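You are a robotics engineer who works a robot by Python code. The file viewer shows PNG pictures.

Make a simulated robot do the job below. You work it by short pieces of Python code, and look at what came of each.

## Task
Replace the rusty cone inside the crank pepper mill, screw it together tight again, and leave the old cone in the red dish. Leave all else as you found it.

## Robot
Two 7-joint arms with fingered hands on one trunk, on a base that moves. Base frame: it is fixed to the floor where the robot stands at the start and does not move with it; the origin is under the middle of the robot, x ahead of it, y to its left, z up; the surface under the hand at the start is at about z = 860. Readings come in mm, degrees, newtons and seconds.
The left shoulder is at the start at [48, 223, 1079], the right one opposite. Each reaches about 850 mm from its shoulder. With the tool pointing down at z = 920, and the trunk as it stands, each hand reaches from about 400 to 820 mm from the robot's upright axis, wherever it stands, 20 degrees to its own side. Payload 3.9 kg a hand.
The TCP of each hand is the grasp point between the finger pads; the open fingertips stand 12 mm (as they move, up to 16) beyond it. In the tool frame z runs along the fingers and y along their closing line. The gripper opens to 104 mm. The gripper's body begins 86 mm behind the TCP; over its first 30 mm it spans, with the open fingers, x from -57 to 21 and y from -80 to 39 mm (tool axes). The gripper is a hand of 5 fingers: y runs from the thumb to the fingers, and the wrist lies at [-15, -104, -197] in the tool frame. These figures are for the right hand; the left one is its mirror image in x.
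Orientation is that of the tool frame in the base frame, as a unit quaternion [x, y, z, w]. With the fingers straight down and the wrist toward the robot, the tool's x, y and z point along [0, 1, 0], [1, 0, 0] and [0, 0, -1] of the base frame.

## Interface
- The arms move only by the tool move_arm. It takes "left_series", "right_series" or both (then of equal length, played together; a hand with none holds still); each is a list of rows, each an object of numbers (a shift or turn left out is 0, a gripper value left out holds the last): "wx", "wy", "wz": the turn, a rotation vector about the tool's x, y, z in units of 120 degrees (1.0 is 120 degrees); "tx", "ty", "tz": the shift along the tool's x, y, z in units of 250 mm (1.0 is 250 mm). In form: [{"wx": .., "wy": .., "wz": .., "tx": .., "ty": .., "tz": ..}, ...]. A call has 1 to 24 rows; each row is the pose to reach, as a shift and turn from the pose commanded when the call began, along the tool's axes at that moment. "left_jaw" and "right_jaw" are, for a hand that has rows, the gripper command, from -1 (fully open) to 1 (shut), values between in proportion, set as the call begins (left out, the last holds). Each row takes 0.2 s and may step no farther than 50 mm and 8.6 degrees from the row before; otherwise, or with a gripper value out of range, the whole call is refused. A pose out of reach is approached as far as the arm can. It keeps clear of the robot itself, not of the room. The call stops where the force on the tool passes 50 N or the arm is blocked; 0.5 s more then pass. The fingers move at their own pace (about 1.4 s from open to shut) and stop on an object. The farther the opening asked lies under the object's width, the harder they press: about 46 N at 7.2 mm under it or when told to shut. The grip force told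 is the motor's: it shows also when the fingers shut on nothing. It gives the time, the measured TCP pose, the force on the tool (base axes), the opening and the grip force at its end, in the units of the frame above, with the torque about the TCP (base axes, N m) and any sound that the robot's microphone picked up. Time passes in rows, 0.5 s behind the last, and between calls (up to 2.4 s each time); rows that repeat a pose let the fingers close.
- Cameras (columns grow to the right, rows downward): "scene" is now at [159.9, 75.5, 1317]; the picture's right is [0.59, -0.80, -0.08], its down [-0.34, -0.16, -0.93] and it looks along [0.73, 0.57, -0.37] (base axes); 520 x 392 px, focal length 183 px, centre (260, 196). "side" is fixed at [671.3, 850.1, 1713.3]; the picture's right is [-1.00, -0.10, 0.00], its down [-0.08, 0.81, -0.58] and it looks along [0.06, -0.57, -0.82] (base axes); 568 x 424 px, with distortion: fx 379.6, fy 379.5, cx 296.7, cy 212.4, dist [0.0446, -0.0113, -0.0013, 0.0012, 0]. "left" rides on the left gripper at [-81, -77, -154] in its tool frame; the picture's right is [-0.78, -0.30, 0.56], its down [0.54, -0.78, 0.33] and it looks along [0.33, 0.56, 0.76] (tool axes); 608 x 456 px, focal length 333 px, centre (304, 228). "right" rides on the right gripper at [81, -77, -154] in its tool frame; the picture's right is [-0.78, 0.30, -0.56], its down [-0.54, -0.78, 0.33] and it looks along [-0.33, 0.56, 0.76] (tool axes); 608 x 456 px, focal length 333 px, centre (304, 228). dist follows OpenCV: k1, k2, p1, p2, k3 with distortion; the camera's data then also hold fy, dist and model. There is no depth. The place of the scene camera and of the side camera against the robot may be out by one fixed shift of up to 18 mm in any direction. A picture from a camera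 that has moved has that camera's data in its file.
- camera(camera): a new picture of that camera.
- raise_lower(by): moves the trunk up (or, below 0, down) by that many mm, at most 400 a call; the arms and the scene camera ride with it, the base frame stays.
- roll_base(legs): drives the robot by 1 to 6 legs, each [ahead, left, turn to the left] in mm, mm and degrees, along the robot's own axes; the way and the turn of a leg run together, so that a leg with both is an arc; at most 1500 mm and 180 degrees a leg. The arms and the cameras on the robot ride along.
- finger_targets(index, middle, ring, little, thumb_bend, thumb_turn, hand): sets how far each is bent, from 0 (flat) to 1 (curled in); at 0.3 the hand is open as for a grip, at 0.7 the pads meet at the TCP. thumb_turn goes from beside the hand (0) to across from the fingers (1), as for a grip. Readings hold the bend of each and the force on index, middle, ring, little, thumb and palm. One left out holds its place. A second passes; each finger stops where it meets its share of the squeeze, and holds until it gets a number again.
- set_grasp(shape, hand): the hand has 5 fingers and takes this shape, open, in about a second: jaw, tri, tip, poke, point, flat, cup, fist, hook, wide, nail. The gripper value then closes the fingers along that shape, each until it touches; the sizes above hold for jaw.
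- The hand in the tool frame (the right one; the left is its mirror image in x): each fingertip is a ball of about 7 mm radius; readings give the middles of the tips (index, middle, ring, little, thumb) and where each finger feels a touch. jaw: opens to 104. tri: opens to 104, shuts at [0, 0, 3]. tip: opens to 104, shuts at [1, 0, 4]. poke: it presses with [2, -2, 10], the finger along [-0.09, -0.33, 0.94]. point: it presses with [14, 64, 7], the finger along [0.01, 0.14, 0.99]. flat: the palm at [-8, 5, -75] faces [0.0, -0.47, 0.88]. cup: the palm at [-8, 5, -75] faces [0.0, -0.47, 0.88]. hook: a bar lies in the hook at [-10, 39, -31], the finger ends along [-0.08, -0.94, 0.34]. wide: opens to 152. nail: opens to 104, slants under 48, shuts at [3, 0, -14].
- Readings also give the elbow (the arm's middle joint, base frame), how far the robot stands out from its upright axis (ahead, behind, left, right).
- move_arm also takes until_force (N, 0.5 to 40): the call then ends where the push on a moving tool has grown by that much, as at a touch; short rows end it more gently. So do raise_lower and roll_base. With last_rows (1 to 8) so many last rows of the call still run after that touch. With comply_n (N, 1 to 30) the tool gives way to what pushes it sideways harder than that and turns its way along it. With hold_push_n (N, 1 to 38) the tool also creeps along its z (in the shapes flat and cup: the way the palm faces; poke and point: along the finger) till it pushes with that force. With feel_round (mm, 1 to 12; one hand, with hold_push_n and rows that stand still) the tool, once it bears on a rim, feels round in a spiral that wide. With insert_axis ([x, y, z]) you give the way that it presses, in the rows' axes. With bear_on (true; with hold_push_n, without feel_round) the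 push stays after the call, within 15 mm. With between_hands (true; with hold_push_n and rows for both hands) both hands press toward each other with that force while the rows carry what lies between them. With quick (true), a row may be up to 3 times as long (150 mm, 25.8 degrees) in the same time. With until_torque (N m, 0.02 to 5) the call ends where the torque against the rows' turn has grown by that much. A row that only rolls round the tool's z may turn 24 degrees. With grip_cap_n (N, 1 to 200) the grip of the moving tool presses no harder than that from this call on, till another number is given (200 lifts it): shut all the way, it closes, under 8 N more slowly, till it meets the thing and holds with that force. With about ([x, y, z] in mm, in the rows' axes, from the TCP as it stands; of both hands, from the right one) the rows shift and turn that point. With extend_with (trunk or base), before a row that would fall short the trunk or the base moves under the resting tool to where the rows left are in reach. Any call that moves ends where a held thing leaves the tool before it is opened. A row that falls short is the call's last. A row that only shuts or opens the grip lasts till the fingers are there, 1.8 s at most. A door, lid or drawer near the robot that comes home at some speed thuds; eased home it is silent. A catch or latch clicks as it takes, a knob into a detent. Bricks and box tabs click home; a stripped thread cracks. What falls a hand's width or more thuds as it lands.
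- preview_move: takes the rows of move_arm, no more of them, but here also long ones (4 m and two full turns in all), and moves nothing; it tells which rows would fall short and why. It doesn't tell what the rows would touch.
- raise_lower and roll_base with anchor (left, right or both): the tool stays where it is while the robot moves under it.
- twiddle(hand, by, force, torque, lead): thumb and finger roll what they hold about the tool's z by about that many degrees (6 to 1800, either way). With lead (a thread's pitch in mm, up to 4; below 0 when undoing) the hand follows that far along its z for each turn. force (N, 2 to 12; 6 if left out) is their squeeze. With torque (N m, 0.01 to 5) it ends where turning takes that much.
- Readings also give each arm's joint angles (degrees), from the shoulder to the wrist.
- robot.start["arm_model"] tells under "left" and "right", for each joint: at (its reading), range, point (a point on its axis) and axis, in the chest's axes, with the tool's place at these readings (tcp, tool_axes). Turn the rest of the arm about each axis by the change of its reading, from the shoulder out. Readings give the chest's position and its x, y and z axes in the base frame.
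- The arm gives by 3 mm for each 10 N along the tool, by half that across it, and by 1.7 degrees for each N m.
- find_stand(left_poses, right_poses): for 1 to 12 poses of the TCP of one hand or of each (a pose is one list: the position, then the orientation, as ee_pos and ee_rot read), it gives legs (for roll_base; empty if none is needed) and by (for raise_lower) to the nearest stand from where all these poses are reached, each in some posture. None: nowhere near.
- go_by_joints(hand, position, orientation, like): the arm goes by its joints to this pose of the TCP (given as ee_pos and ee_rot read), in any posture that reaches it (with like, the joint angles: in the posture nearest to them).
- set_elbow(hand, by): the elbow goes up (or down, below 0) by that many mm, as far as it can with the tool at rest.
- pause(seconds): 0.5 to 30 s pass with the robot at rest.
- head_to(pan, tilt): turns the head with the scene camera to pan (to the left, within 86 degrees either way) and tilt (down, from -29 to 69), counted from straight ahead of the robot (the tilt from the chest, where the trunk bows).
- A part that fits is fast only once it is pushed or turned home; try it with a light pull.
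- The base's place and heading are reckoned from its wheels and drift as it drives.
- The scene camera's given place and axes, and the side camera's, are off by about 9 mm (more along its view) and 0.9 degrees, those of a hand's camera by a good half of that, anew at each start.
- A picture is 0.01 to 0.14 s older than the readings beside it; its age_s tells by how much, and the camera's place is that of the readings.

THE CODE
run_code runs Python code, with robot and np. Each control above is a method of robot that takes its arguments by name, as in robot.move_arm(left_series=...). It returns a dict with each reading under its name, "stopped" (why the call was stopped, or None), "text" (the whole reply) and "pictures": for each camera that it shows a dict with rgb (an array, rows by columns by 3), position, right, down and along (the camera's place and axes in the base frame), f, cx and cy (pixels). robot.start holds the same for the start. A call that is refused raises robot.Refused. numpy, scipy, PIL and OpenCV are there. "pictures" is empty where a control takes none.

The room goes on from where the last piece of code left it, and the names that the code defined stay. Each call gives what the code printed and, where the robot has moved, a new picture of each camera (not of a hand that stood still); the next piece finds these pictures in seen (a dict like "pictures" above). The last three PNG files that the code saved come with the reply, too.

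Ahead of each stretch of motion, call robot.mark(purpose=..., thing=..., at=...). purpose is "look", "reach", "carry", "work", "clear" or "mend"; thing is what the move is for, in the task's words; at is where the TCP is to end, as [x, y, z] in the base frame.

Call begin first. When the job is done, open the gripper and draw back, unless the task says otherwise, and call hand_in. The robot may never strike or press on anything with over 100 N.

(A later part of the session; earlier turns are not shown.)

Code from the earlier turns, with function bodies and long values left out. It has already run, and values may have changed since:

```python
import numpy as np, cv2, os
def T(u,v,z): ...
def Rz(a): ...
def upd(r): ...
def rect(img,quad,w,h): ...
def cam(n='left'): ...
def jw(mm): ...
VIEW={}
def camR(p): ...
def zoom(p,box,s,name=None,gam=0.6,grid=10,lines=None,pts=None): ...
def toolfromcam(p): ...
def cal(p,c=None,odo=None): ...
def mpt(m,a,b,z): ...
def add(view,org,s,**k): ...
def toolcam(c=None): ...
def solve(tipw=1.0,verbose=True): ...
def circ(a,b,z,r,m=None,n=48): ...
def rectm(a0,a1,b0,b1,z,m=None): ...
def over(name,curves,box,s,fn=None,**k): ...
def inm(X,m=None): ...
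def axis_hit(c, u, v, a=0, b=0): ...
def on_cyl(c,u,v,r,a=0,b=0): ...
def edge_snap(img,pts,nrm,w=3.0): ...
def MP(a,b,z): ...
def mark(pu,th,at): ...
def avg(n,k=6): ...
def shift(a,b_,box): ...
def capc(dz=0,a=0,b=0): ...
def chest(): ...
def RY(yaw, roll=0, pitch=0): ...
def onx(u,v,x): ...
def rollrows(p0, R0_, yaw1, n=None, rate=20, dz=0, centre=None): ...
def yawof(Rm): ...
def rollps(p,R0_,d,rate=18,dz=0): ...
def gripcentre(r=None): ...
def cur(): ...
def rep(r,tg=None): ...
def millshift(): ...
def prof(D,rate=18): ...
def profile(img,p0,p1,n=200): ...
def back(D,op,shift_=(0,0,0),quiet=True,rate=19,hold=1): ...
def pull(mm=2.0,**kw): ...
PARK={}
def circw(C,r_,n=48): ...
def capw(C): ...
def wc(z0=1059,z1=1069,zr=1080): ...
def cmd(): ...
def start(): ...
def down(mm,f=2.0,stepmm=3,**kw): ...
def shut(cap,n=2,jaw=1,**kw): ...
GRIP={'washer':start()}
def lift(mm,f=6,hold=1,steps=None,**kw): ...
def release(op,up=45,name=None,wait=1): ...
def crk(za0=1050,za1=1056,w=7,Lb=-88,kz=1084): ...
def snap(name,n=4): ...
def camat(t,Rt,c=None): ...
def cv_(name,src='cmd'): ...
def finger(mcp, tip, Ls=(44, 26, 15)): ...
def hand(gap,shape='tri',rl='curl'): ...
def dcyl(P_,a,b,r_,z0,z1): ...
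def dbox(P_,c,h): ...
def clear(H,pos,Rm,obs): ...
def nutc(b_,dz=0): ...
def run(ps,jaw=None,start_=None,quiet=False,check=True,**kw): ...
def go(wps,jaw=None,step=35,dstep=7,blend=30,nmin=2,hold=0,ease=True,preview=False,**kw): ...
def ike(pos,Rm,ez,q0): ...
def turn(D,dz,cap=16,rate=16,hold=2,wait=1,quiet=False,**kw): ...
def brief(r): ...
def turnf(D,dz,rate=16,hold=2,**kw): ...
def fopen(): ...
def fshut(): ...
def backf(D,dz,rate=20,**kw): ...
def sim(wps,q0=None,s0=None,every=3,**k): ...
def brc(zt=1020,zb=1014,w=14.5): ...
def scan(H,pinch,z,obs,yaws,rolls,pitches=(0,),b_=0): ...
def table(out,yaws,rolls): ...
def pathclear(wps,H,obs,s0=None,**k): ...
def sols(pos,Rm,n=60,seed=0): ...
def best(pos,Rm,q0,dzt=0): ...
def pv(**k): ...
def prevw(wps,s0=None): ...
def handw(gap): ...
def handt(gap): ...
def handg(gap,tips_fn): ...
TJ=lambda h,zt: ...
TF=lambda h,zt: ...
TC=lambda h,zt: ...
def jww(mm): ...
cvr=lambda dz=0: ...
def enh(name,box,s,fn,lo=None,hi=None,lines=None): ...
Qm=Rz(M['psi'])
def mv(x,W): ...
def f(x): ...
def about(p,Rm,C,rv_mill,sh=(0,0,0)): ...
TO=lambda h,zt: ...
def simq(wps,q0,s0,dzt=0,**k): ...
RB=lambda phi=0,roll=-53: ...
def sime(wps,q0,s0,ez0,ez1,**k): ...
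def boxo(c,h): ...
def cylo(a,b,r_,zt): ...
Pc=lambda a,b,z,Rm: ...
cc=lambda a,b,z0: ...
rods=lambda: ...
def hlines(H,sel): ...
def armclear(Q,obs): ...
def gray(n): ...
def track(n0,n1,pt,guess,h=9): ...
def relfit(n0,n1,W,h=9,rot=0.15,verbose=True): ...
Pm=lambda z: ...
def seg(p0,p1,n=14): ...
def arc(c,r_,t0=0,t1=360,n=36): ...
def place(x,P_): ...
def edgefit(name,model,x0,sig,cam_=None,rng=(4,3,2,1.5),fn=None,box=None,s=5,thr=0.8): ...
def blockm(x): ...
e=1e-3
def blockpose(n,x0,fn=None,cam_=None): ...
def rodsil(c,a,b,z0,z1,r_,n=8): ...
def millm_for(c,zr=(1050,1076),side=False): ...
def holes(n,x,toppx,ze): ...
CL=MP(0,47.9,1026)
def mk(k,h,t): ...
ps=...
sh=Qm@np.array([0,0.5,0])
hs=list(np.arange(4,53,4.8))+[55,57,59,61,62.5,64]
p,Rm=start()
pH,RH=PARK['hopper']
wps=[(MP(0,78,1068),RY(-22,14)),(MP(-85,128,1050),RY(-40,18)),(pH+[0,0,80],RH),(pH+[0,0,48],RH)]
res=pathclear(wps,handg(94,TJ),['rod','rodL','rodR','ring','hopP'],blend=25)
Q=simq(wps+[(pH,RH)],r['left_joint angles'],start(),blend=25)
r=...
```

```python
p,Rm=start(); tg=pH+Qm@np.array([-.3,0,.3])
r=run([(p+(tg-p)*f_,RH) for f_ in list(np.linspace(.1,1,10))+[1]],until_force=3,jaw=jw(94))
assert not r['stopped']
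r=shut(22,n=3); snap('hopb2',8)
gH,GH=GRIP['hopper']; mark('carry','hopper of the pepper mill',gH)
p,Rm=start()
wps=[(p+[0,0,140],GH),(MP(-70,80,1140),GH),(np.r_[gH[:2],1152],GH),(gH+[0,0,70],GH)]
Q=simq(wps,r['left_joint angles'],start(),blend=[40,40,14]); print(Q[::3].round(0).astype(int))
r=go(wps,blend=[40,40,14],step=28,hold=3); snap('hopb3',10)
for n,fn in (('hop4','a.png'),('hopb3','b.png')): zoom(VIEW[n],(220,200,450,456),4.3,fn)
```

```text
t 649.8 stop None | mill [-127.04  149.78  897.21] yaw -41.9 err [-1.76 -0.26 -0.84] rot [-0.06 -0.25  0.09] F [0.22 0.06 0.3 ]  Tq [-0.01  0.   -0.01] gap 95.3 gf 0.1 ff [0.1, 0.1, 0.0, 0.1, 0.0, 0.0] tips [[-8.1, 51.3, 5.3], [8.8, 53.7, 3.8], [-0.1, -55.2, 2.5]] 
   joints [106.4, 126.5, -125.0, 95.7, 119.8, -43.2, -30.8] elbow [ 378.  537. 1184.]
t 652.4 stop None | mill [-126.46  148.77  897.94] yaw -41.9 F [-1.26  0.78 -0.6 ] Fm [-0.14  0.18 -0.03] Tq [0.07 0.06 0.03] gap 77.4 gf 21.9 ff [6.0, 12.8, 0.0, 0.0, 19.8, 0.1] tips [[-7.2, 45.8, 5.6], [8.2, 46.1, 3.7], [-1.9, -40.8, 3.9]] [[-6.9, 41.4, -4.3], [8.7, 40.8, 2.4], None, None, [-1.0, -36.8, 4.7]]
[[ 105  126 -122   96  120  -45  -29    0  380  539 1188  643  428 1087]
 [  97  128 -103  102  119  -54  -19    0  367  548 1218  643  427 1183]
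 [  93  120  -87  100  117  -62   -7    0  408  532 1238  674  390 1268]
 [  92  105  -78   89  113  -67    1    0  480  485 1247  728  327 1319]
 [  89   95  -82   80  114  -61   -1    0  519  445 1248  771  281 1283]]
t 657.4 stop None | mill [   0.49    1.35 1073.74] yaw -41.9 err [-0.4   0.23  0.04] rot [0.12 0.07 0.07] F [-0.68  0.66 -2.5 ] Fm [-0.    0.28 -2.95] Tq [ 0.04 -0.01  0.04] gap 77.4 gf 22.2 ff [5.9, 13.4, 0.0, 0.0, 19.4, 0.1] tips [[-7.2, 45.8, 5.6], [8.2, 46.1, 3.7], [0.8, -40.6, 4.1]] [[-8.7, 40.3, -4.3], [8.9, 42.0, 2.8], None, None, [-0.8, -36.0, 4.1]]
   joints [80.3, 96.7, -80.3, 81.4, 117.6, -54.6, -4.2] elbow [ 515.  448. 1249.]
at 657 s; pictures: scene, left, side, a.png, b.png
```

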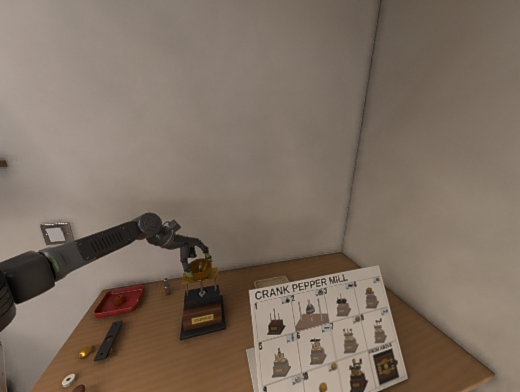

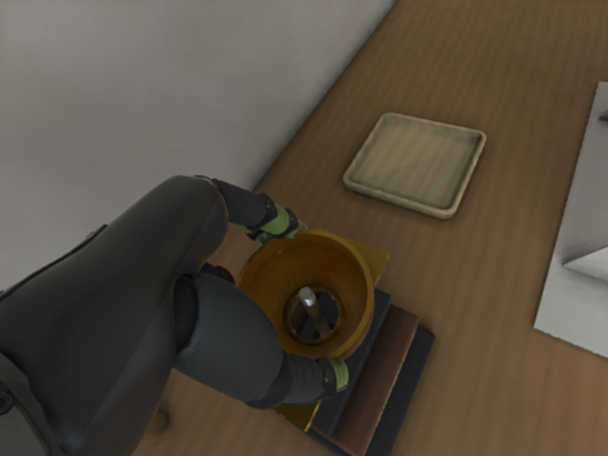

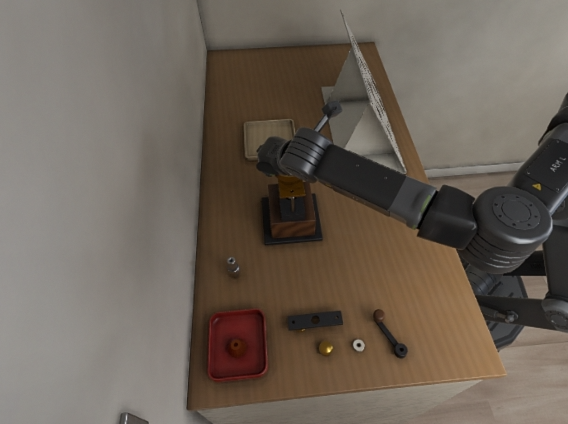

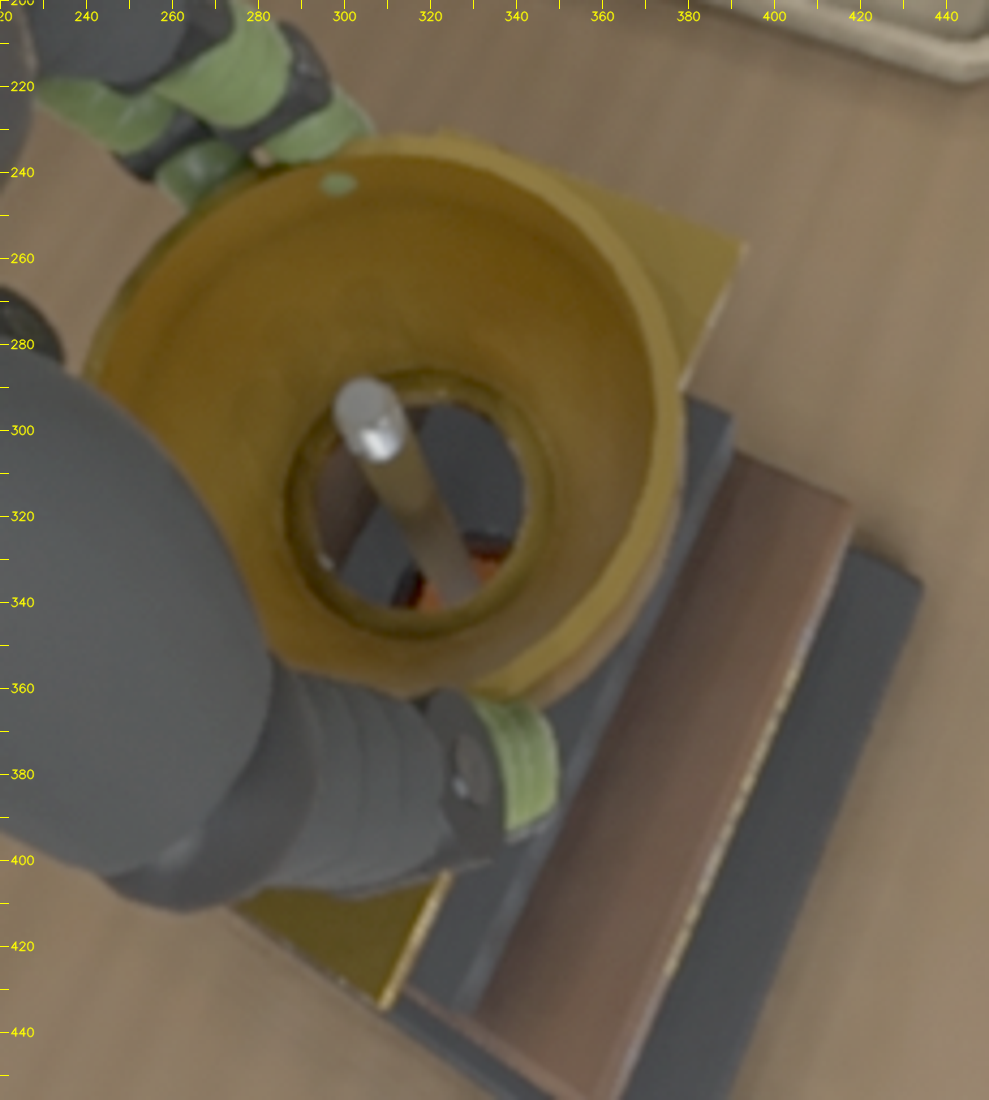

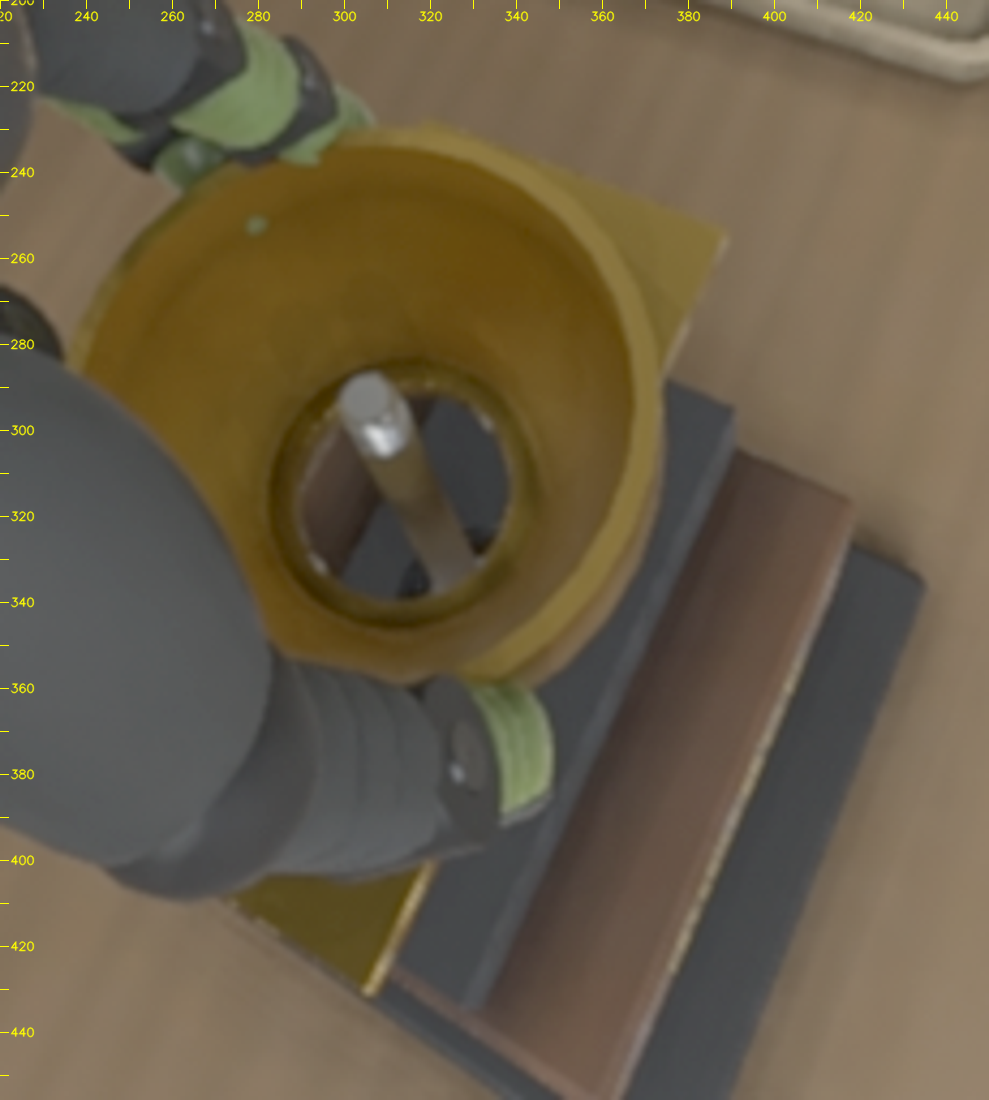

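```python
def hopm(x):
    w,l,zr,ro,ri,rt,zt=x[6:13]
    return [seg((-w+2,-l,0),(8,-l,0)),seg((-w,-l+2,-1.5),(-w,-36,-1.5),8),seg((-w,38,-1.5),(-w,l-2,-1.5),8),seg((-w+2,l,0),(-4,l,0),8),arc((0,0,zr),ro,-22,22,10),arc((0,0,zr),ri,-175,-45,24),arc((0,0,zt),rt,0,360,36)]
gH0=[28,60,39.5,40,37,16.3,2]
x,sd,rms=edgefit('hop4',hopm,[0,0,969+70,0,0,0]+gH0,[2,2,1,e,e,1,1,1,2,1,1,2,3],fn='a.png',box=(220,200,450,456),s=4.3); print(x.round(2),sd.round(2),rms); gHf=list(x[6:])
xh={}
for n,z,a0 in (('hop2',969,(0,0)),('hop3',969,(0,0)),('hop4',1039,(0,0)),('hopb3',1039,(2,1))):
    x,sd,rms=edgefit(n,hopm,[*a0,z,0,0,0]+gHf,[3,3,2,1.5,1.5,2]+[e]*7,fn='b.png',box=(220,200,450,456),s=4.3,rng=(4,3,2,1.5)); xh[n]=x; print(n,x[:6].round(2),sd[:6].round(2),round(rms,2))
W=[MP(0,0,1077),MP(-55,-62,940),MP(-74,-74,861),MP(-74,-74,872),MP(112,-225,877),MP(-39,-226,877),MP(-42,-372,877),MP(115,-372,877),T(632,9,863)]
xr=relfit('hop4','hopb3',W,h=6,rot=0.3)
```

```text
[   0.53   -0.84 1039.07   -0.      0.      0.4    27.53   60.36   40.67
   39.46   36.9    16.5    -3.35] [0.32 0.19 0.93 0.   0.   0.05 0.2  0.27 0.42 0.21 0.21 0.1  0.48] 0.12694245486275732
hop2 [  0.58  -0.8  969.2    0.01   0.37  -1.2 ] [0.08 0.07 0.16 0.13 0.12 0.12] 0.29
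hop3 [  0.97  -1.15 968.66  -0.18  -0.3   -0.47] [0.1  0.07 0.18 0.14 0.15 0.13] 0.32
hop4 [   0.51   -0.87 1039.04    0.      0.08    0.4 ] [0.05 0.05 0.11 0.1  0.12 0.06] 0.13
hopb3 [   3.35   -1.1  1039.54   -0.51   -0.06    0.78] [0.05 0.05 0.12 0.1  0.13 0.06] 0.17
ncc [np.float32(0.98), np.float32(0.98), np.float32(1.0), np.float32(1.0), np.float32(1.0), np.float32(1.0), np.float32(1.0), np.float32(0.98), np.float32(1.0)]
res [-0.   0.   0.1 -0.3  0.   0.2  0.   0.1  0.   0.2 -0.2  0.  -0.1 -0.
  0.2 -0.4 -0.1  0. ]
offset of true pose vs cmd (relative to hop4 ) [-0.19  0.96  0.69 -0.05 -0.12 -0.07] sd [0.2  0.14 0.49 0.04 0.06 0.04]
at 657 s; pictures: a.png, b.png
```

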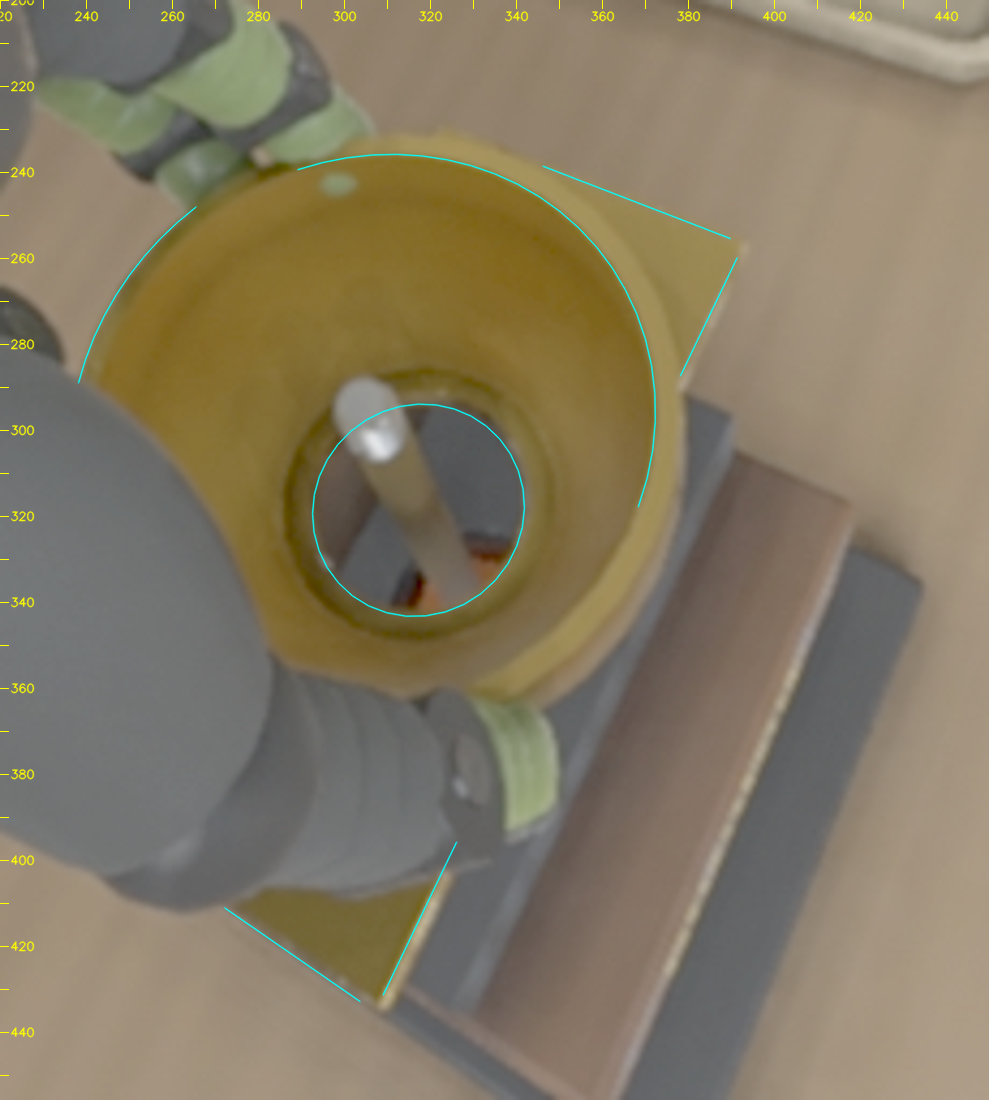

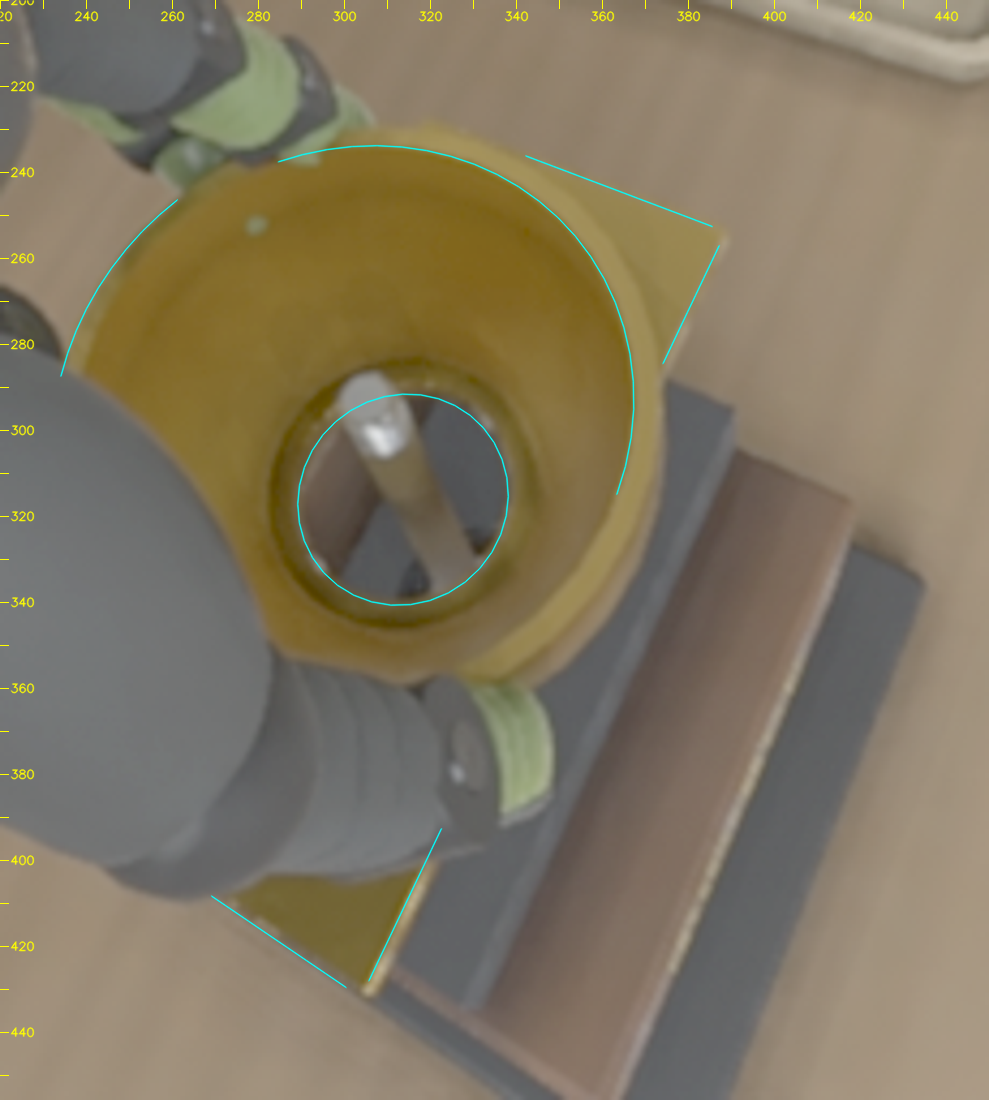

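```python
p,Rm=start(); Cb=MP(3,0,1036); mark('work','hopper of the pepper mill',gH+Qm@np.array([-2.7,-.4,0]))
ps=[about(p,Rm,Cb,np.array([.3,0,-.35])*k,(-2.7*k,-.4*k,-h)) for k,h in ((.7,.5),(1,1.5),(1,3),(1,4.5),(1,6),(1,7.5),(1,9),(1,11),(1,13.5),(1,17),(1,21),(1,26),(1,31),(1,36),(1,41),(1,46),(1,51),(1,56),(1,61),(1,65),(1,68),(1,70.5),(1,72.5),(1,74))]
r=run(ps,until_force=2.5); snap('hopb4',8); dz=start()[0][2]-p[2]; print(dz)
x,sd,rms=edgefit('hopb4',hopm,[.6,-1.4,1039.5+dz,0,0,0]+gHf,[3,3,2,1.5,1.5,2]+[e]*7,fn='b.png',box=(220,170,450,456),s=3.8); print(x[:6].round(2),rms)
```

```text
t 659.4 stop stopped in row 8 (left hand): the force on the tool changed by as much as was asked; the commanded pose now lies on the row's line, as far along as the tool got | mill [  -1.1     0.82 1066.78] yaw -42.4 err [ 0.71  0.32 67.03] rot [-0.17  0.2  -0.09] F [ 0.25  0.66 -3.4 ]  Tq [ 0.02 -0.    0.01] gap 77.4 gf 21.5 ff [5.8, 13.5, 0.1, 0.0, 19.4, 0.0] tips [[-7.2, 45.8, 5.6], [8.2, 46.1, 3.7], [0.8, -40.6, 4.1]] [[-8.0, 41.3, -4.2], [8.6, 42.2, 3.0], None, None, [0.3, -36.1, 4.5]]
   > stopped in row 8 (left hand): the force on the tool changed by as much as was asked; the commanded pose now lies on the row's line, as far along as the tool got
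   joints [79.7, 96.7, -80.9, 81.7, 118.4, -53.6, -5.1] elbow [ 515.  448. 1249.]
-6.349999999999909
[   1.33   -2.02 1031.71    0.28   -0.35    0.49] 0.30755911318855583
at 659 s; pictures: scene, left, side, b.png
```

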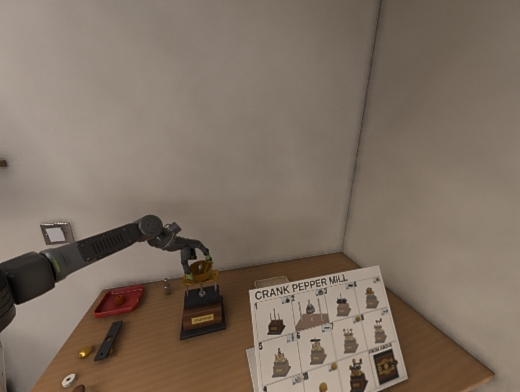

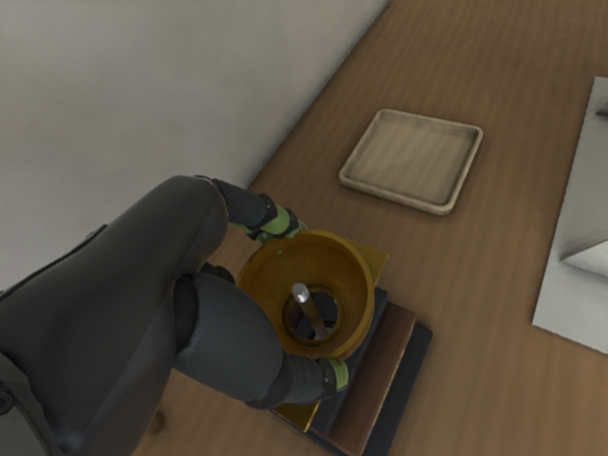

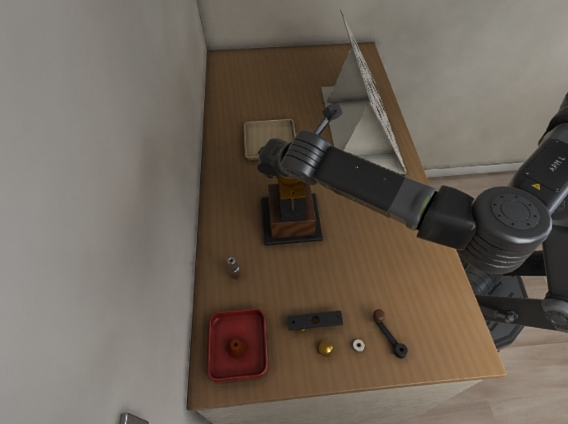

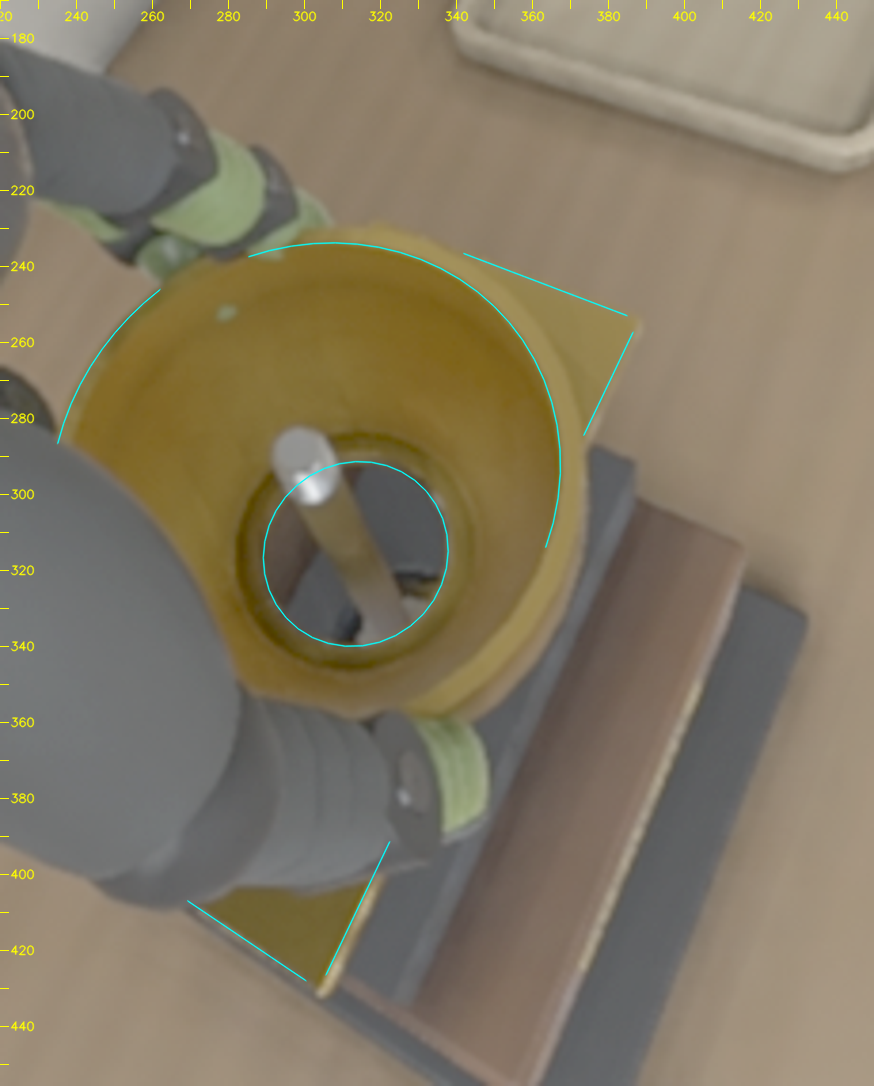

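```python
snap('hopb4',12)
xr=relfit('hop4','hopb4',W,h=6,rot=0.3)
W2=[MP(0,0,1077),MP(-55,-62,940),MP(-74,-74,861),MP(112,-225,877),MP(-39,-226,877),MP(-42,-372,877),MP(115,-372,877),T(632,9,863)]
xr=relfit('hop1','hop4',W2,h=6,rot=0.3); xr=relfit('hop1','hop3',W2+[MP(0,-47.9,1026)],h=6,rot=0.3)
for n,z in (('hop1',969),):
    x,sd,rms=edgefit(n,hopm,[0,0,z,0,0,0]+gHf,[3,3,2,.3,.3,2]+[e]*7,fn='a.png',box=(220,200,450,456),s=4.3,rng=(4,3,2,1.5)); print(n,x[:6].round(2),sd[:6].round(2),round(rms,2))
x,sd,rms=edgefit('hopb4',hopm,[.6,-1.4,1033.2,0,0,0.4]+gHf,[3,3,2,1.5,1.5,2]+[e]*7,rng=(1.5,1.5,1)); print(x[:6].round(2),rms)
enh('hop1',(300,225,400,305),10,'b.png')
```

```text
ncc [np.float32(0.98), np.float32(0.99), np.float32(1.0), np.float32(1.0), np.float32(1.0), np.float32(1.0), np.float32(0.99), np.float32(0.95), np.float32(1.0)]
res [ 0.   0.1 -0.1 -0.3 -0.1  0.2 -0.   0.1  0.1 -0.1  0.  -0.1  0.2  0.
 -0.2  0.1  0.  -0.2]
offset of true pose vs cmd (relative to hop4 ) [ 0.5   0.17 -0.41 -0.35  0.05 -0.23] sd [0.2  0.14 0.49 0.05 0.06 0.04]
ncc [np.float32(0.87), np.float32(0.98), np.float32(0.99), np.float32(0.99), np.float32(0.98), np.float32(0.99), np.float32(0.96), np.float32(0.99)]
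res [ 0.  -0.  -0.2  0.6  0.1 -0.6 -0.2  0.1  0.3 -0.  -0.3  0.2  0.1 -0.3
  0.   0. ]
offset of true pose vs cmd (relative to hop1 ) [ 0.5   1.15  0.42  0.11 -0.11  0.01] sd [0.22 0.16 0.56 0.05 0.07 0.05]
ncc [np.float32(0.88), np.float32(0.96), np.float32(1.0), np.float32(0.99), np.float32(0.99), np.float32(0.99), np.float32(0.96), np.float32(1.0), np.float32(0.99)]
res [ 0.3 -0.1 -0.6 -0.8 -0.1  0.3 -0.2  0.1 -0.2  0.1  0.1 -0.3  0.  -0.
  0.3  0.  -0.1  0.4]
offset of true pose vs cmd (relative to hop1 ) [ 0.67  1.26  0.31  0.06 -0.03 -0.01] sd [0.17 0.19 0.36 0.03 0.05 0.04]
hop1 [  2.35   0.23 969.46  -0.36  -0.87  -2.47] [0.08 0.07 0.2  0.14 0.12 0.12] 0.21
[   0.94   -1.28 1033.09    0.31   -0.43    0.46] 0.14159824209327815
at 659 s; pictures: scene, side, a.png, b.png
```

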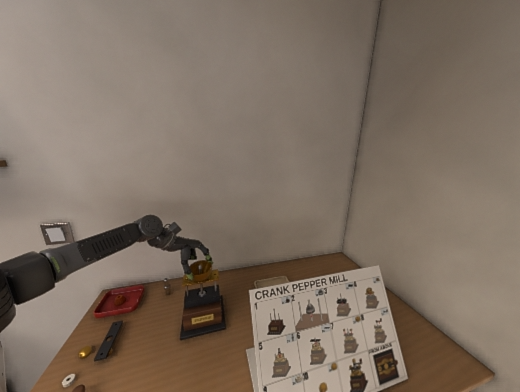

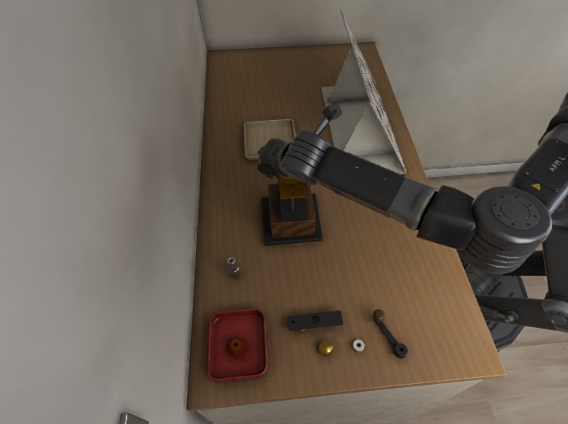

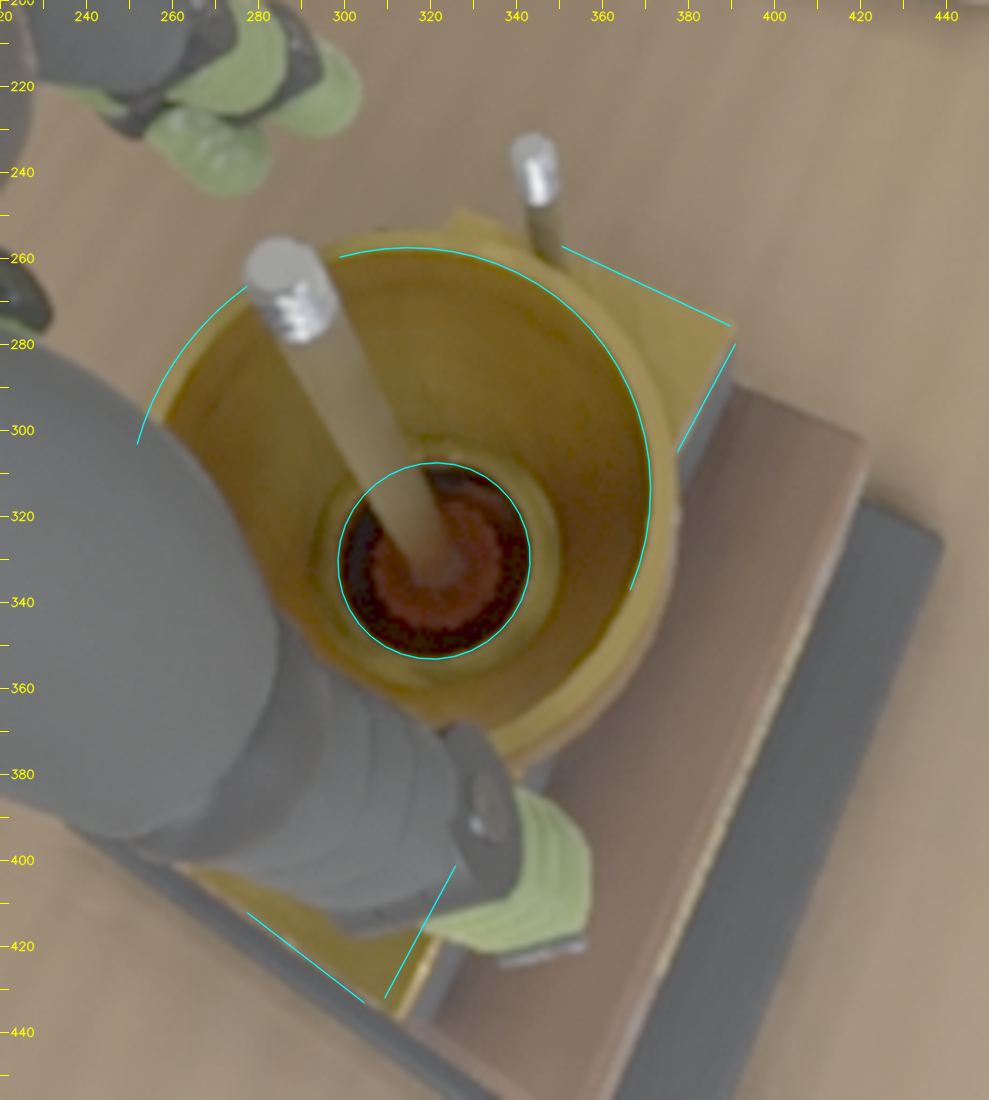

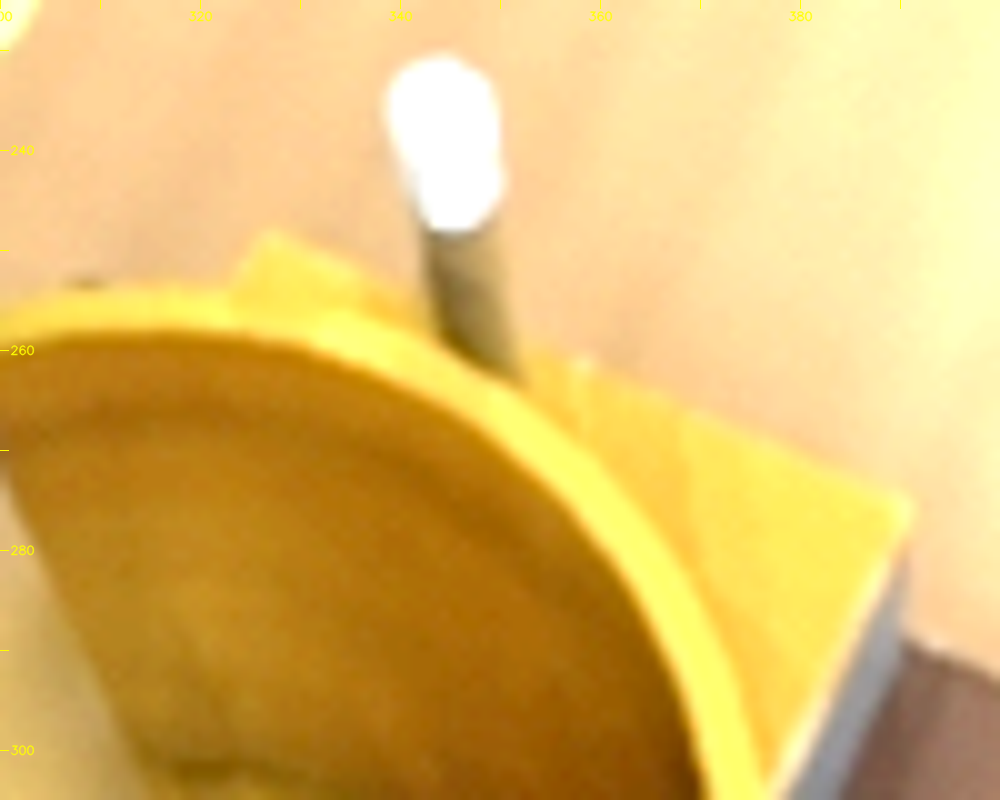

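```python
p,Rm=start()
ps=[about(p,Rm,Cb,(0,0,.15),(-1.3,.5,-h)) for h in (-.3,0,.8,2,3.5,5.5,8,11,15,20,25,30,35,40,45,50,55,59,62,64,66,68)]
r=run(ps,until_force=3); snap('hopb5',8); dz=start()[0][2]-p[2]; print(dz)
x,sd,rms=edgefit('hopb5',hopm,[-.4,-.8,1033.1+dz,0,0,.5]+gHf,[3,3,2,1.5,1.5,2]+[e]*7,fn='b.png',box=(220,170,450,456),s=3.8,rng=(1.5,1.5,1)); print(x[:6].round(2),rms)
```

```text
t 661.9 stop stopped in row 10 (left hand): the force on the tool changed by as much as was asked; the commanded pose now lies on the row's line, as far along as the tool got | mill [  -2.35   -0.34 1056.87] yaw -42.2 err [ 0.7  -1.35 57.47] rot [-0.27  0.01  0.05] F [ 0.41  0.01 -0.3 ]  Tq [-0.02 -0.05 -0.09] gap 76.2 gf 21.8 ff [5.6, 13.7, 0.0, 0.1, 19.1, 0.0] tips [[-7.2, 45.8, 5.6], [8.2, 46.1, 3.7], [0.8, -40.6, 4.1]] [[-7.9, 40.9, -2.4], [9.9, 42.5, 4.9], None, None, [-0.2, -35.7, 3.8]]
   > stopped in row 10 (left hand): the force on the tool changed by as much as was asked; the commanded pose now lies on the row's line, as far along as the tool got
   joints [78.6, 96.8, -81.9, 82.1, 119.1, -51.6, -5.7] elbow [ 516.  447. 1249.]
-10.100000000000136
[   0.39   -1.19 1021.22    0.77   -0.18    0.62] 0.18154422563478184
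at 662 s; pictures: scene, left, side, b.png
```

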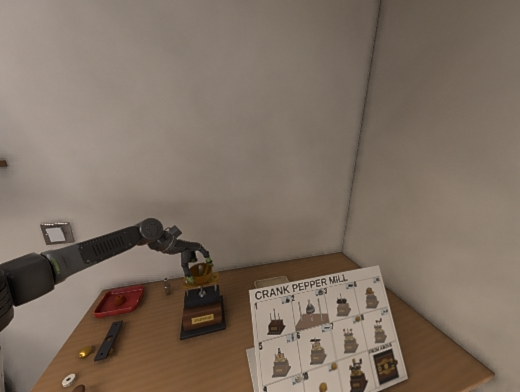

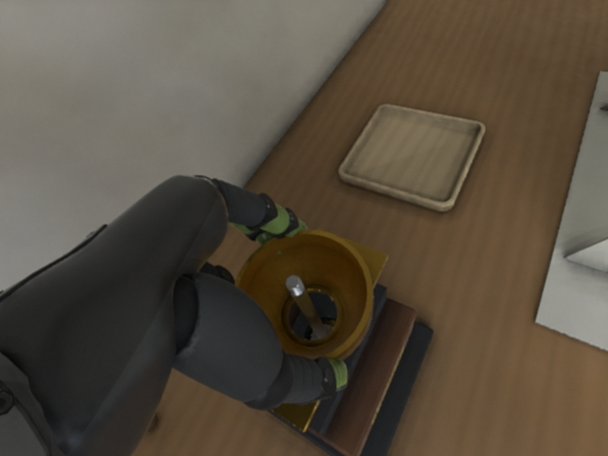

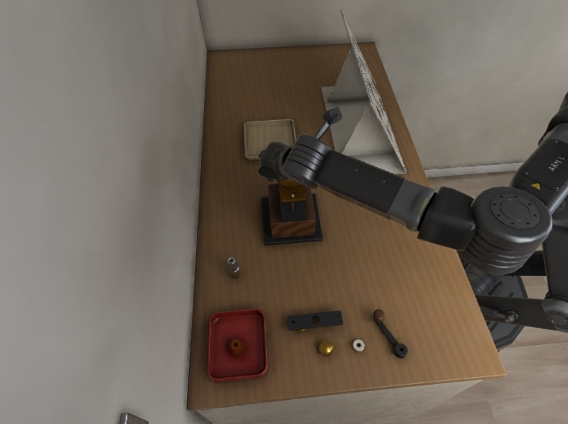

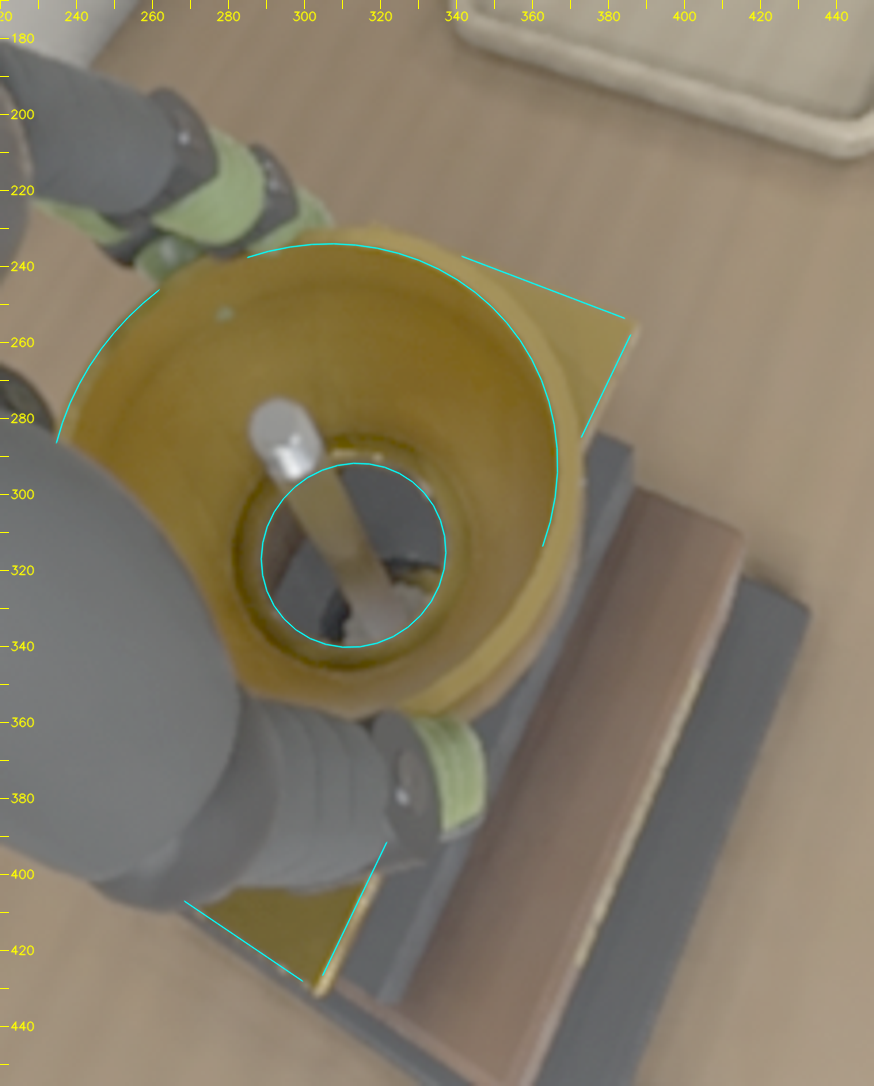

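```python
p,Rm=start(); Cb=MP(0,0,1020)
ps=[about(p,Rm,Cb,(-.3,0,-.5),(.1,.3,-h)) for h in (-.5,0,1,2.5,4.5,7,11,15,20,25,30,35,40,45,49,52,54,56,58)]
r=run(ps,until_force=4); snap('hopb6',8); dz=start()[0][2]-p[2]; print(dz,start()[0][2]-gH[2])
x,sd,rms=edgefit('hopb6',hopm,[.4,-.9,1022+dz,0,0,.2]+gHf,[3,3,2,1.5,1.5,2]+[e]*7,fn='b.png',box=(220,170,450,456),s=3.8,rng=(1.5,1.5,1)); print(x[:6].round(2),rms); millshift()
```

```text
t 663.8 stop stopped in row 7 (left hand): the force on the tool changed by as much as was asked; the commanded pose now lies on the row's line, as far along as the tool got | mill [  -3.18    2.43 1054.05] yaw -42.8 err [-0.23  0.84 54.76] rot [ 0.08  0.06 -0.05] F [ 1.16 -0.76 -4.1 ]  Tq [-0.03 -0.06 -0.01] gap 76.2 gf 22.0 ff [6.2, 13.4, 0.0, 0.0, 18.3, 0.0] tips [[-8.2, 46.4, 6.4], [8.2, 46.1, 3.7], [-0.1, -40.9, 2.9]] [[-7.6, 41.8, -3.0], [8.7, 42.9, 4.4], None, None, [0.4, -36.8, 4.3]]
   > stopped in row 7 (left hand): the force on the tool changed by as much as was asked; the commanded pose now lies on the row's line, as far along as the tool got
   joints [78.3, 97.0, -82.2, 82.0, 120.1, -51.4, -7.0] elbow [ 517.  449. 1252.]
-2.699999999999818 50.90000000000009
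[   0.95   -1.23 1018.15    0.7    -0.41   -0.01] 0.19042402132971428
mill shift px [-0.04  0.02  1.  ] [-0.03  0.03  1.  ]
at 664 s; pictures: scene, left, side, b.png
```

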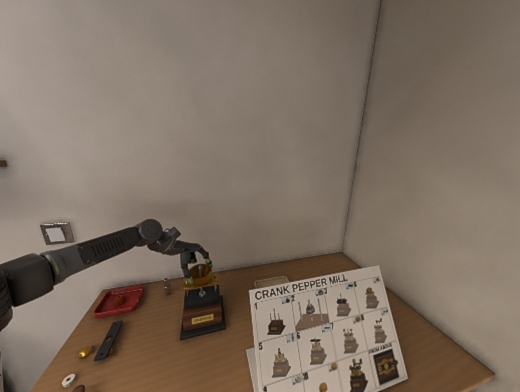

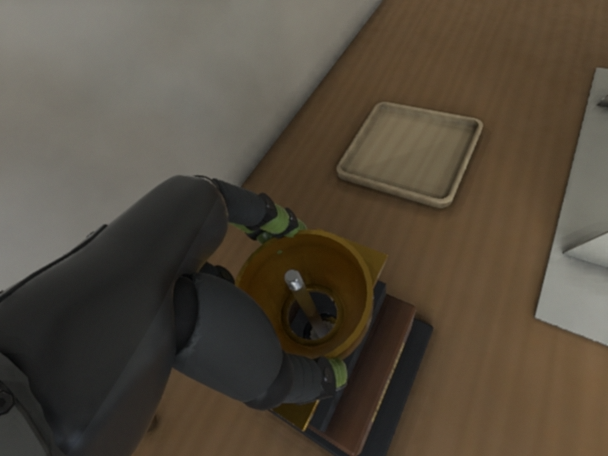

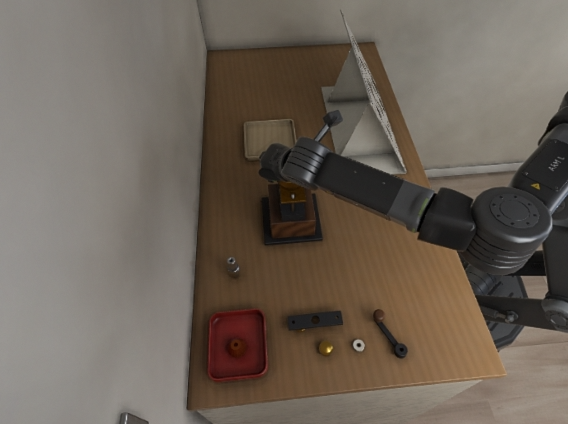

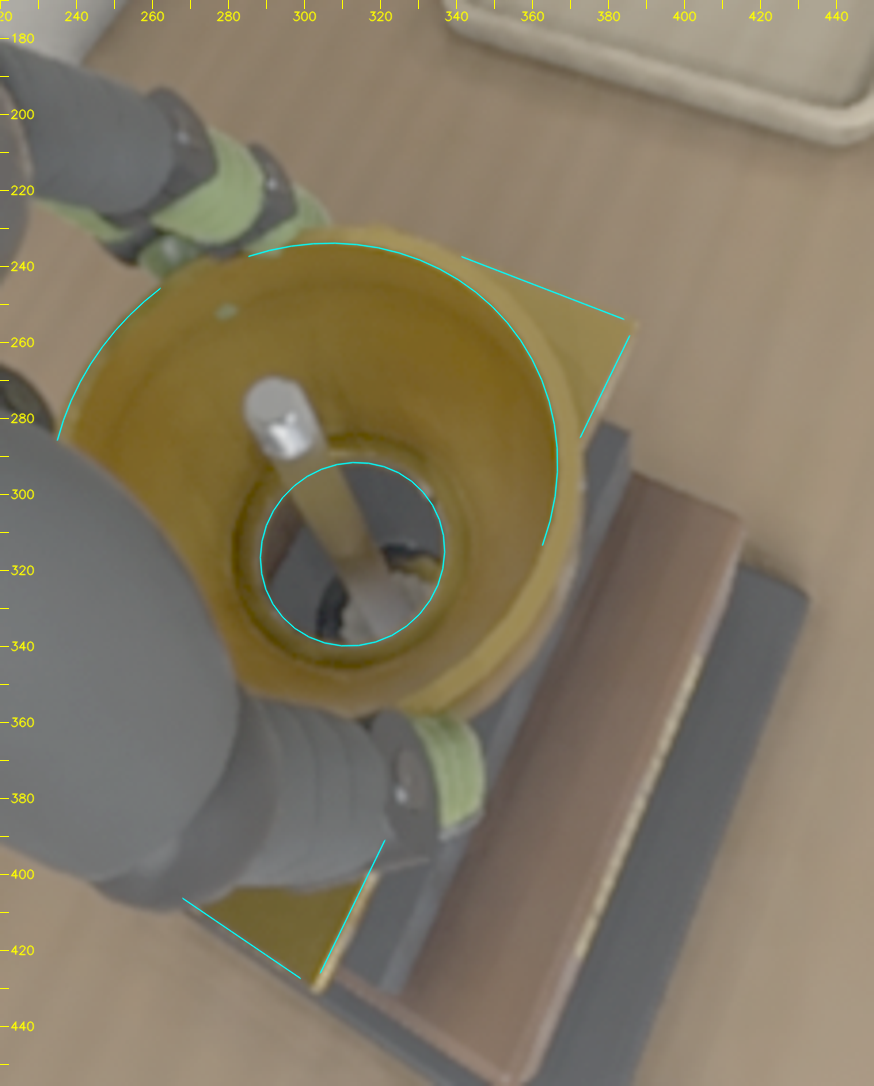

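```python
p,Rm=start()
ps=[(p+Qm@np.array([.3,-.3,-h]),Rm) for h in (2,6,11,16,21,26,31,36,41,45,48,50,52,54,56)]
r=run(ps,until_force=4.5); snap('hopb7',8); dz=start()[0][2]-p[2]; print(dz,start()[0][2]-gH[2])
x,sd,rms=edgefit('hopb7',hopm,[.8,-1.3,1019.5+dz,0,0,0]+gHf,[3,3,2,1.5,1.5,2]+[e]*7,fn='b.png',box=(220,170,450,456),s=3.8,rng=(1.5,1.5,1)); print(x[:6].round(2),rms); millshift()
```

```text
t 667.2 stop stopped in row 14 (left hand): the force on the tool changed by as much as was asked; the commanded pose now lies on the row's line, as far along as the tool got | mill [  -3.24    1.41 1004.14] yaw -42.7 err [-0.71  0.28  5.54] rot [-0.02 -0.   -0.04] F [ 1.95  1.93 -2.2 ]  Tq [-0.03 -0.03 -0.04] gap 76.2 gf 21.8 ff [5.6, 13.4, 0.0, 0.0, 19.1, 0.1] tips [[-8.4, 45.3, 6.6], [8.2, 46.1, 3.7], [-0.1, -41.3, 3.1]] [[-7.7, 40.8, -3.3], [8.5, 42.3, 4.2], None, None, [0.8, -36.7, 4.5]]
   > stopped in row 14 (left hand): the force on the tool changed by as much as was asked; the commanded pose now lies on the row's line, as far along as the tool got
   joints [74.4, 95.4, -87.7, 80.6, 126.2, -43.6, -13.6] elbow [ 520.  442. 1247.]
-49.90000000000009 1.0
[  0.91  -1.37 968.8    0.46  -0.48   0.32] 0.19849703965283014
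mill shift px [-0.02 -0.01  1.  ] [-0.05  0.02  1.  ]
at 667 s; pictures: scene, left, side, b.png
```

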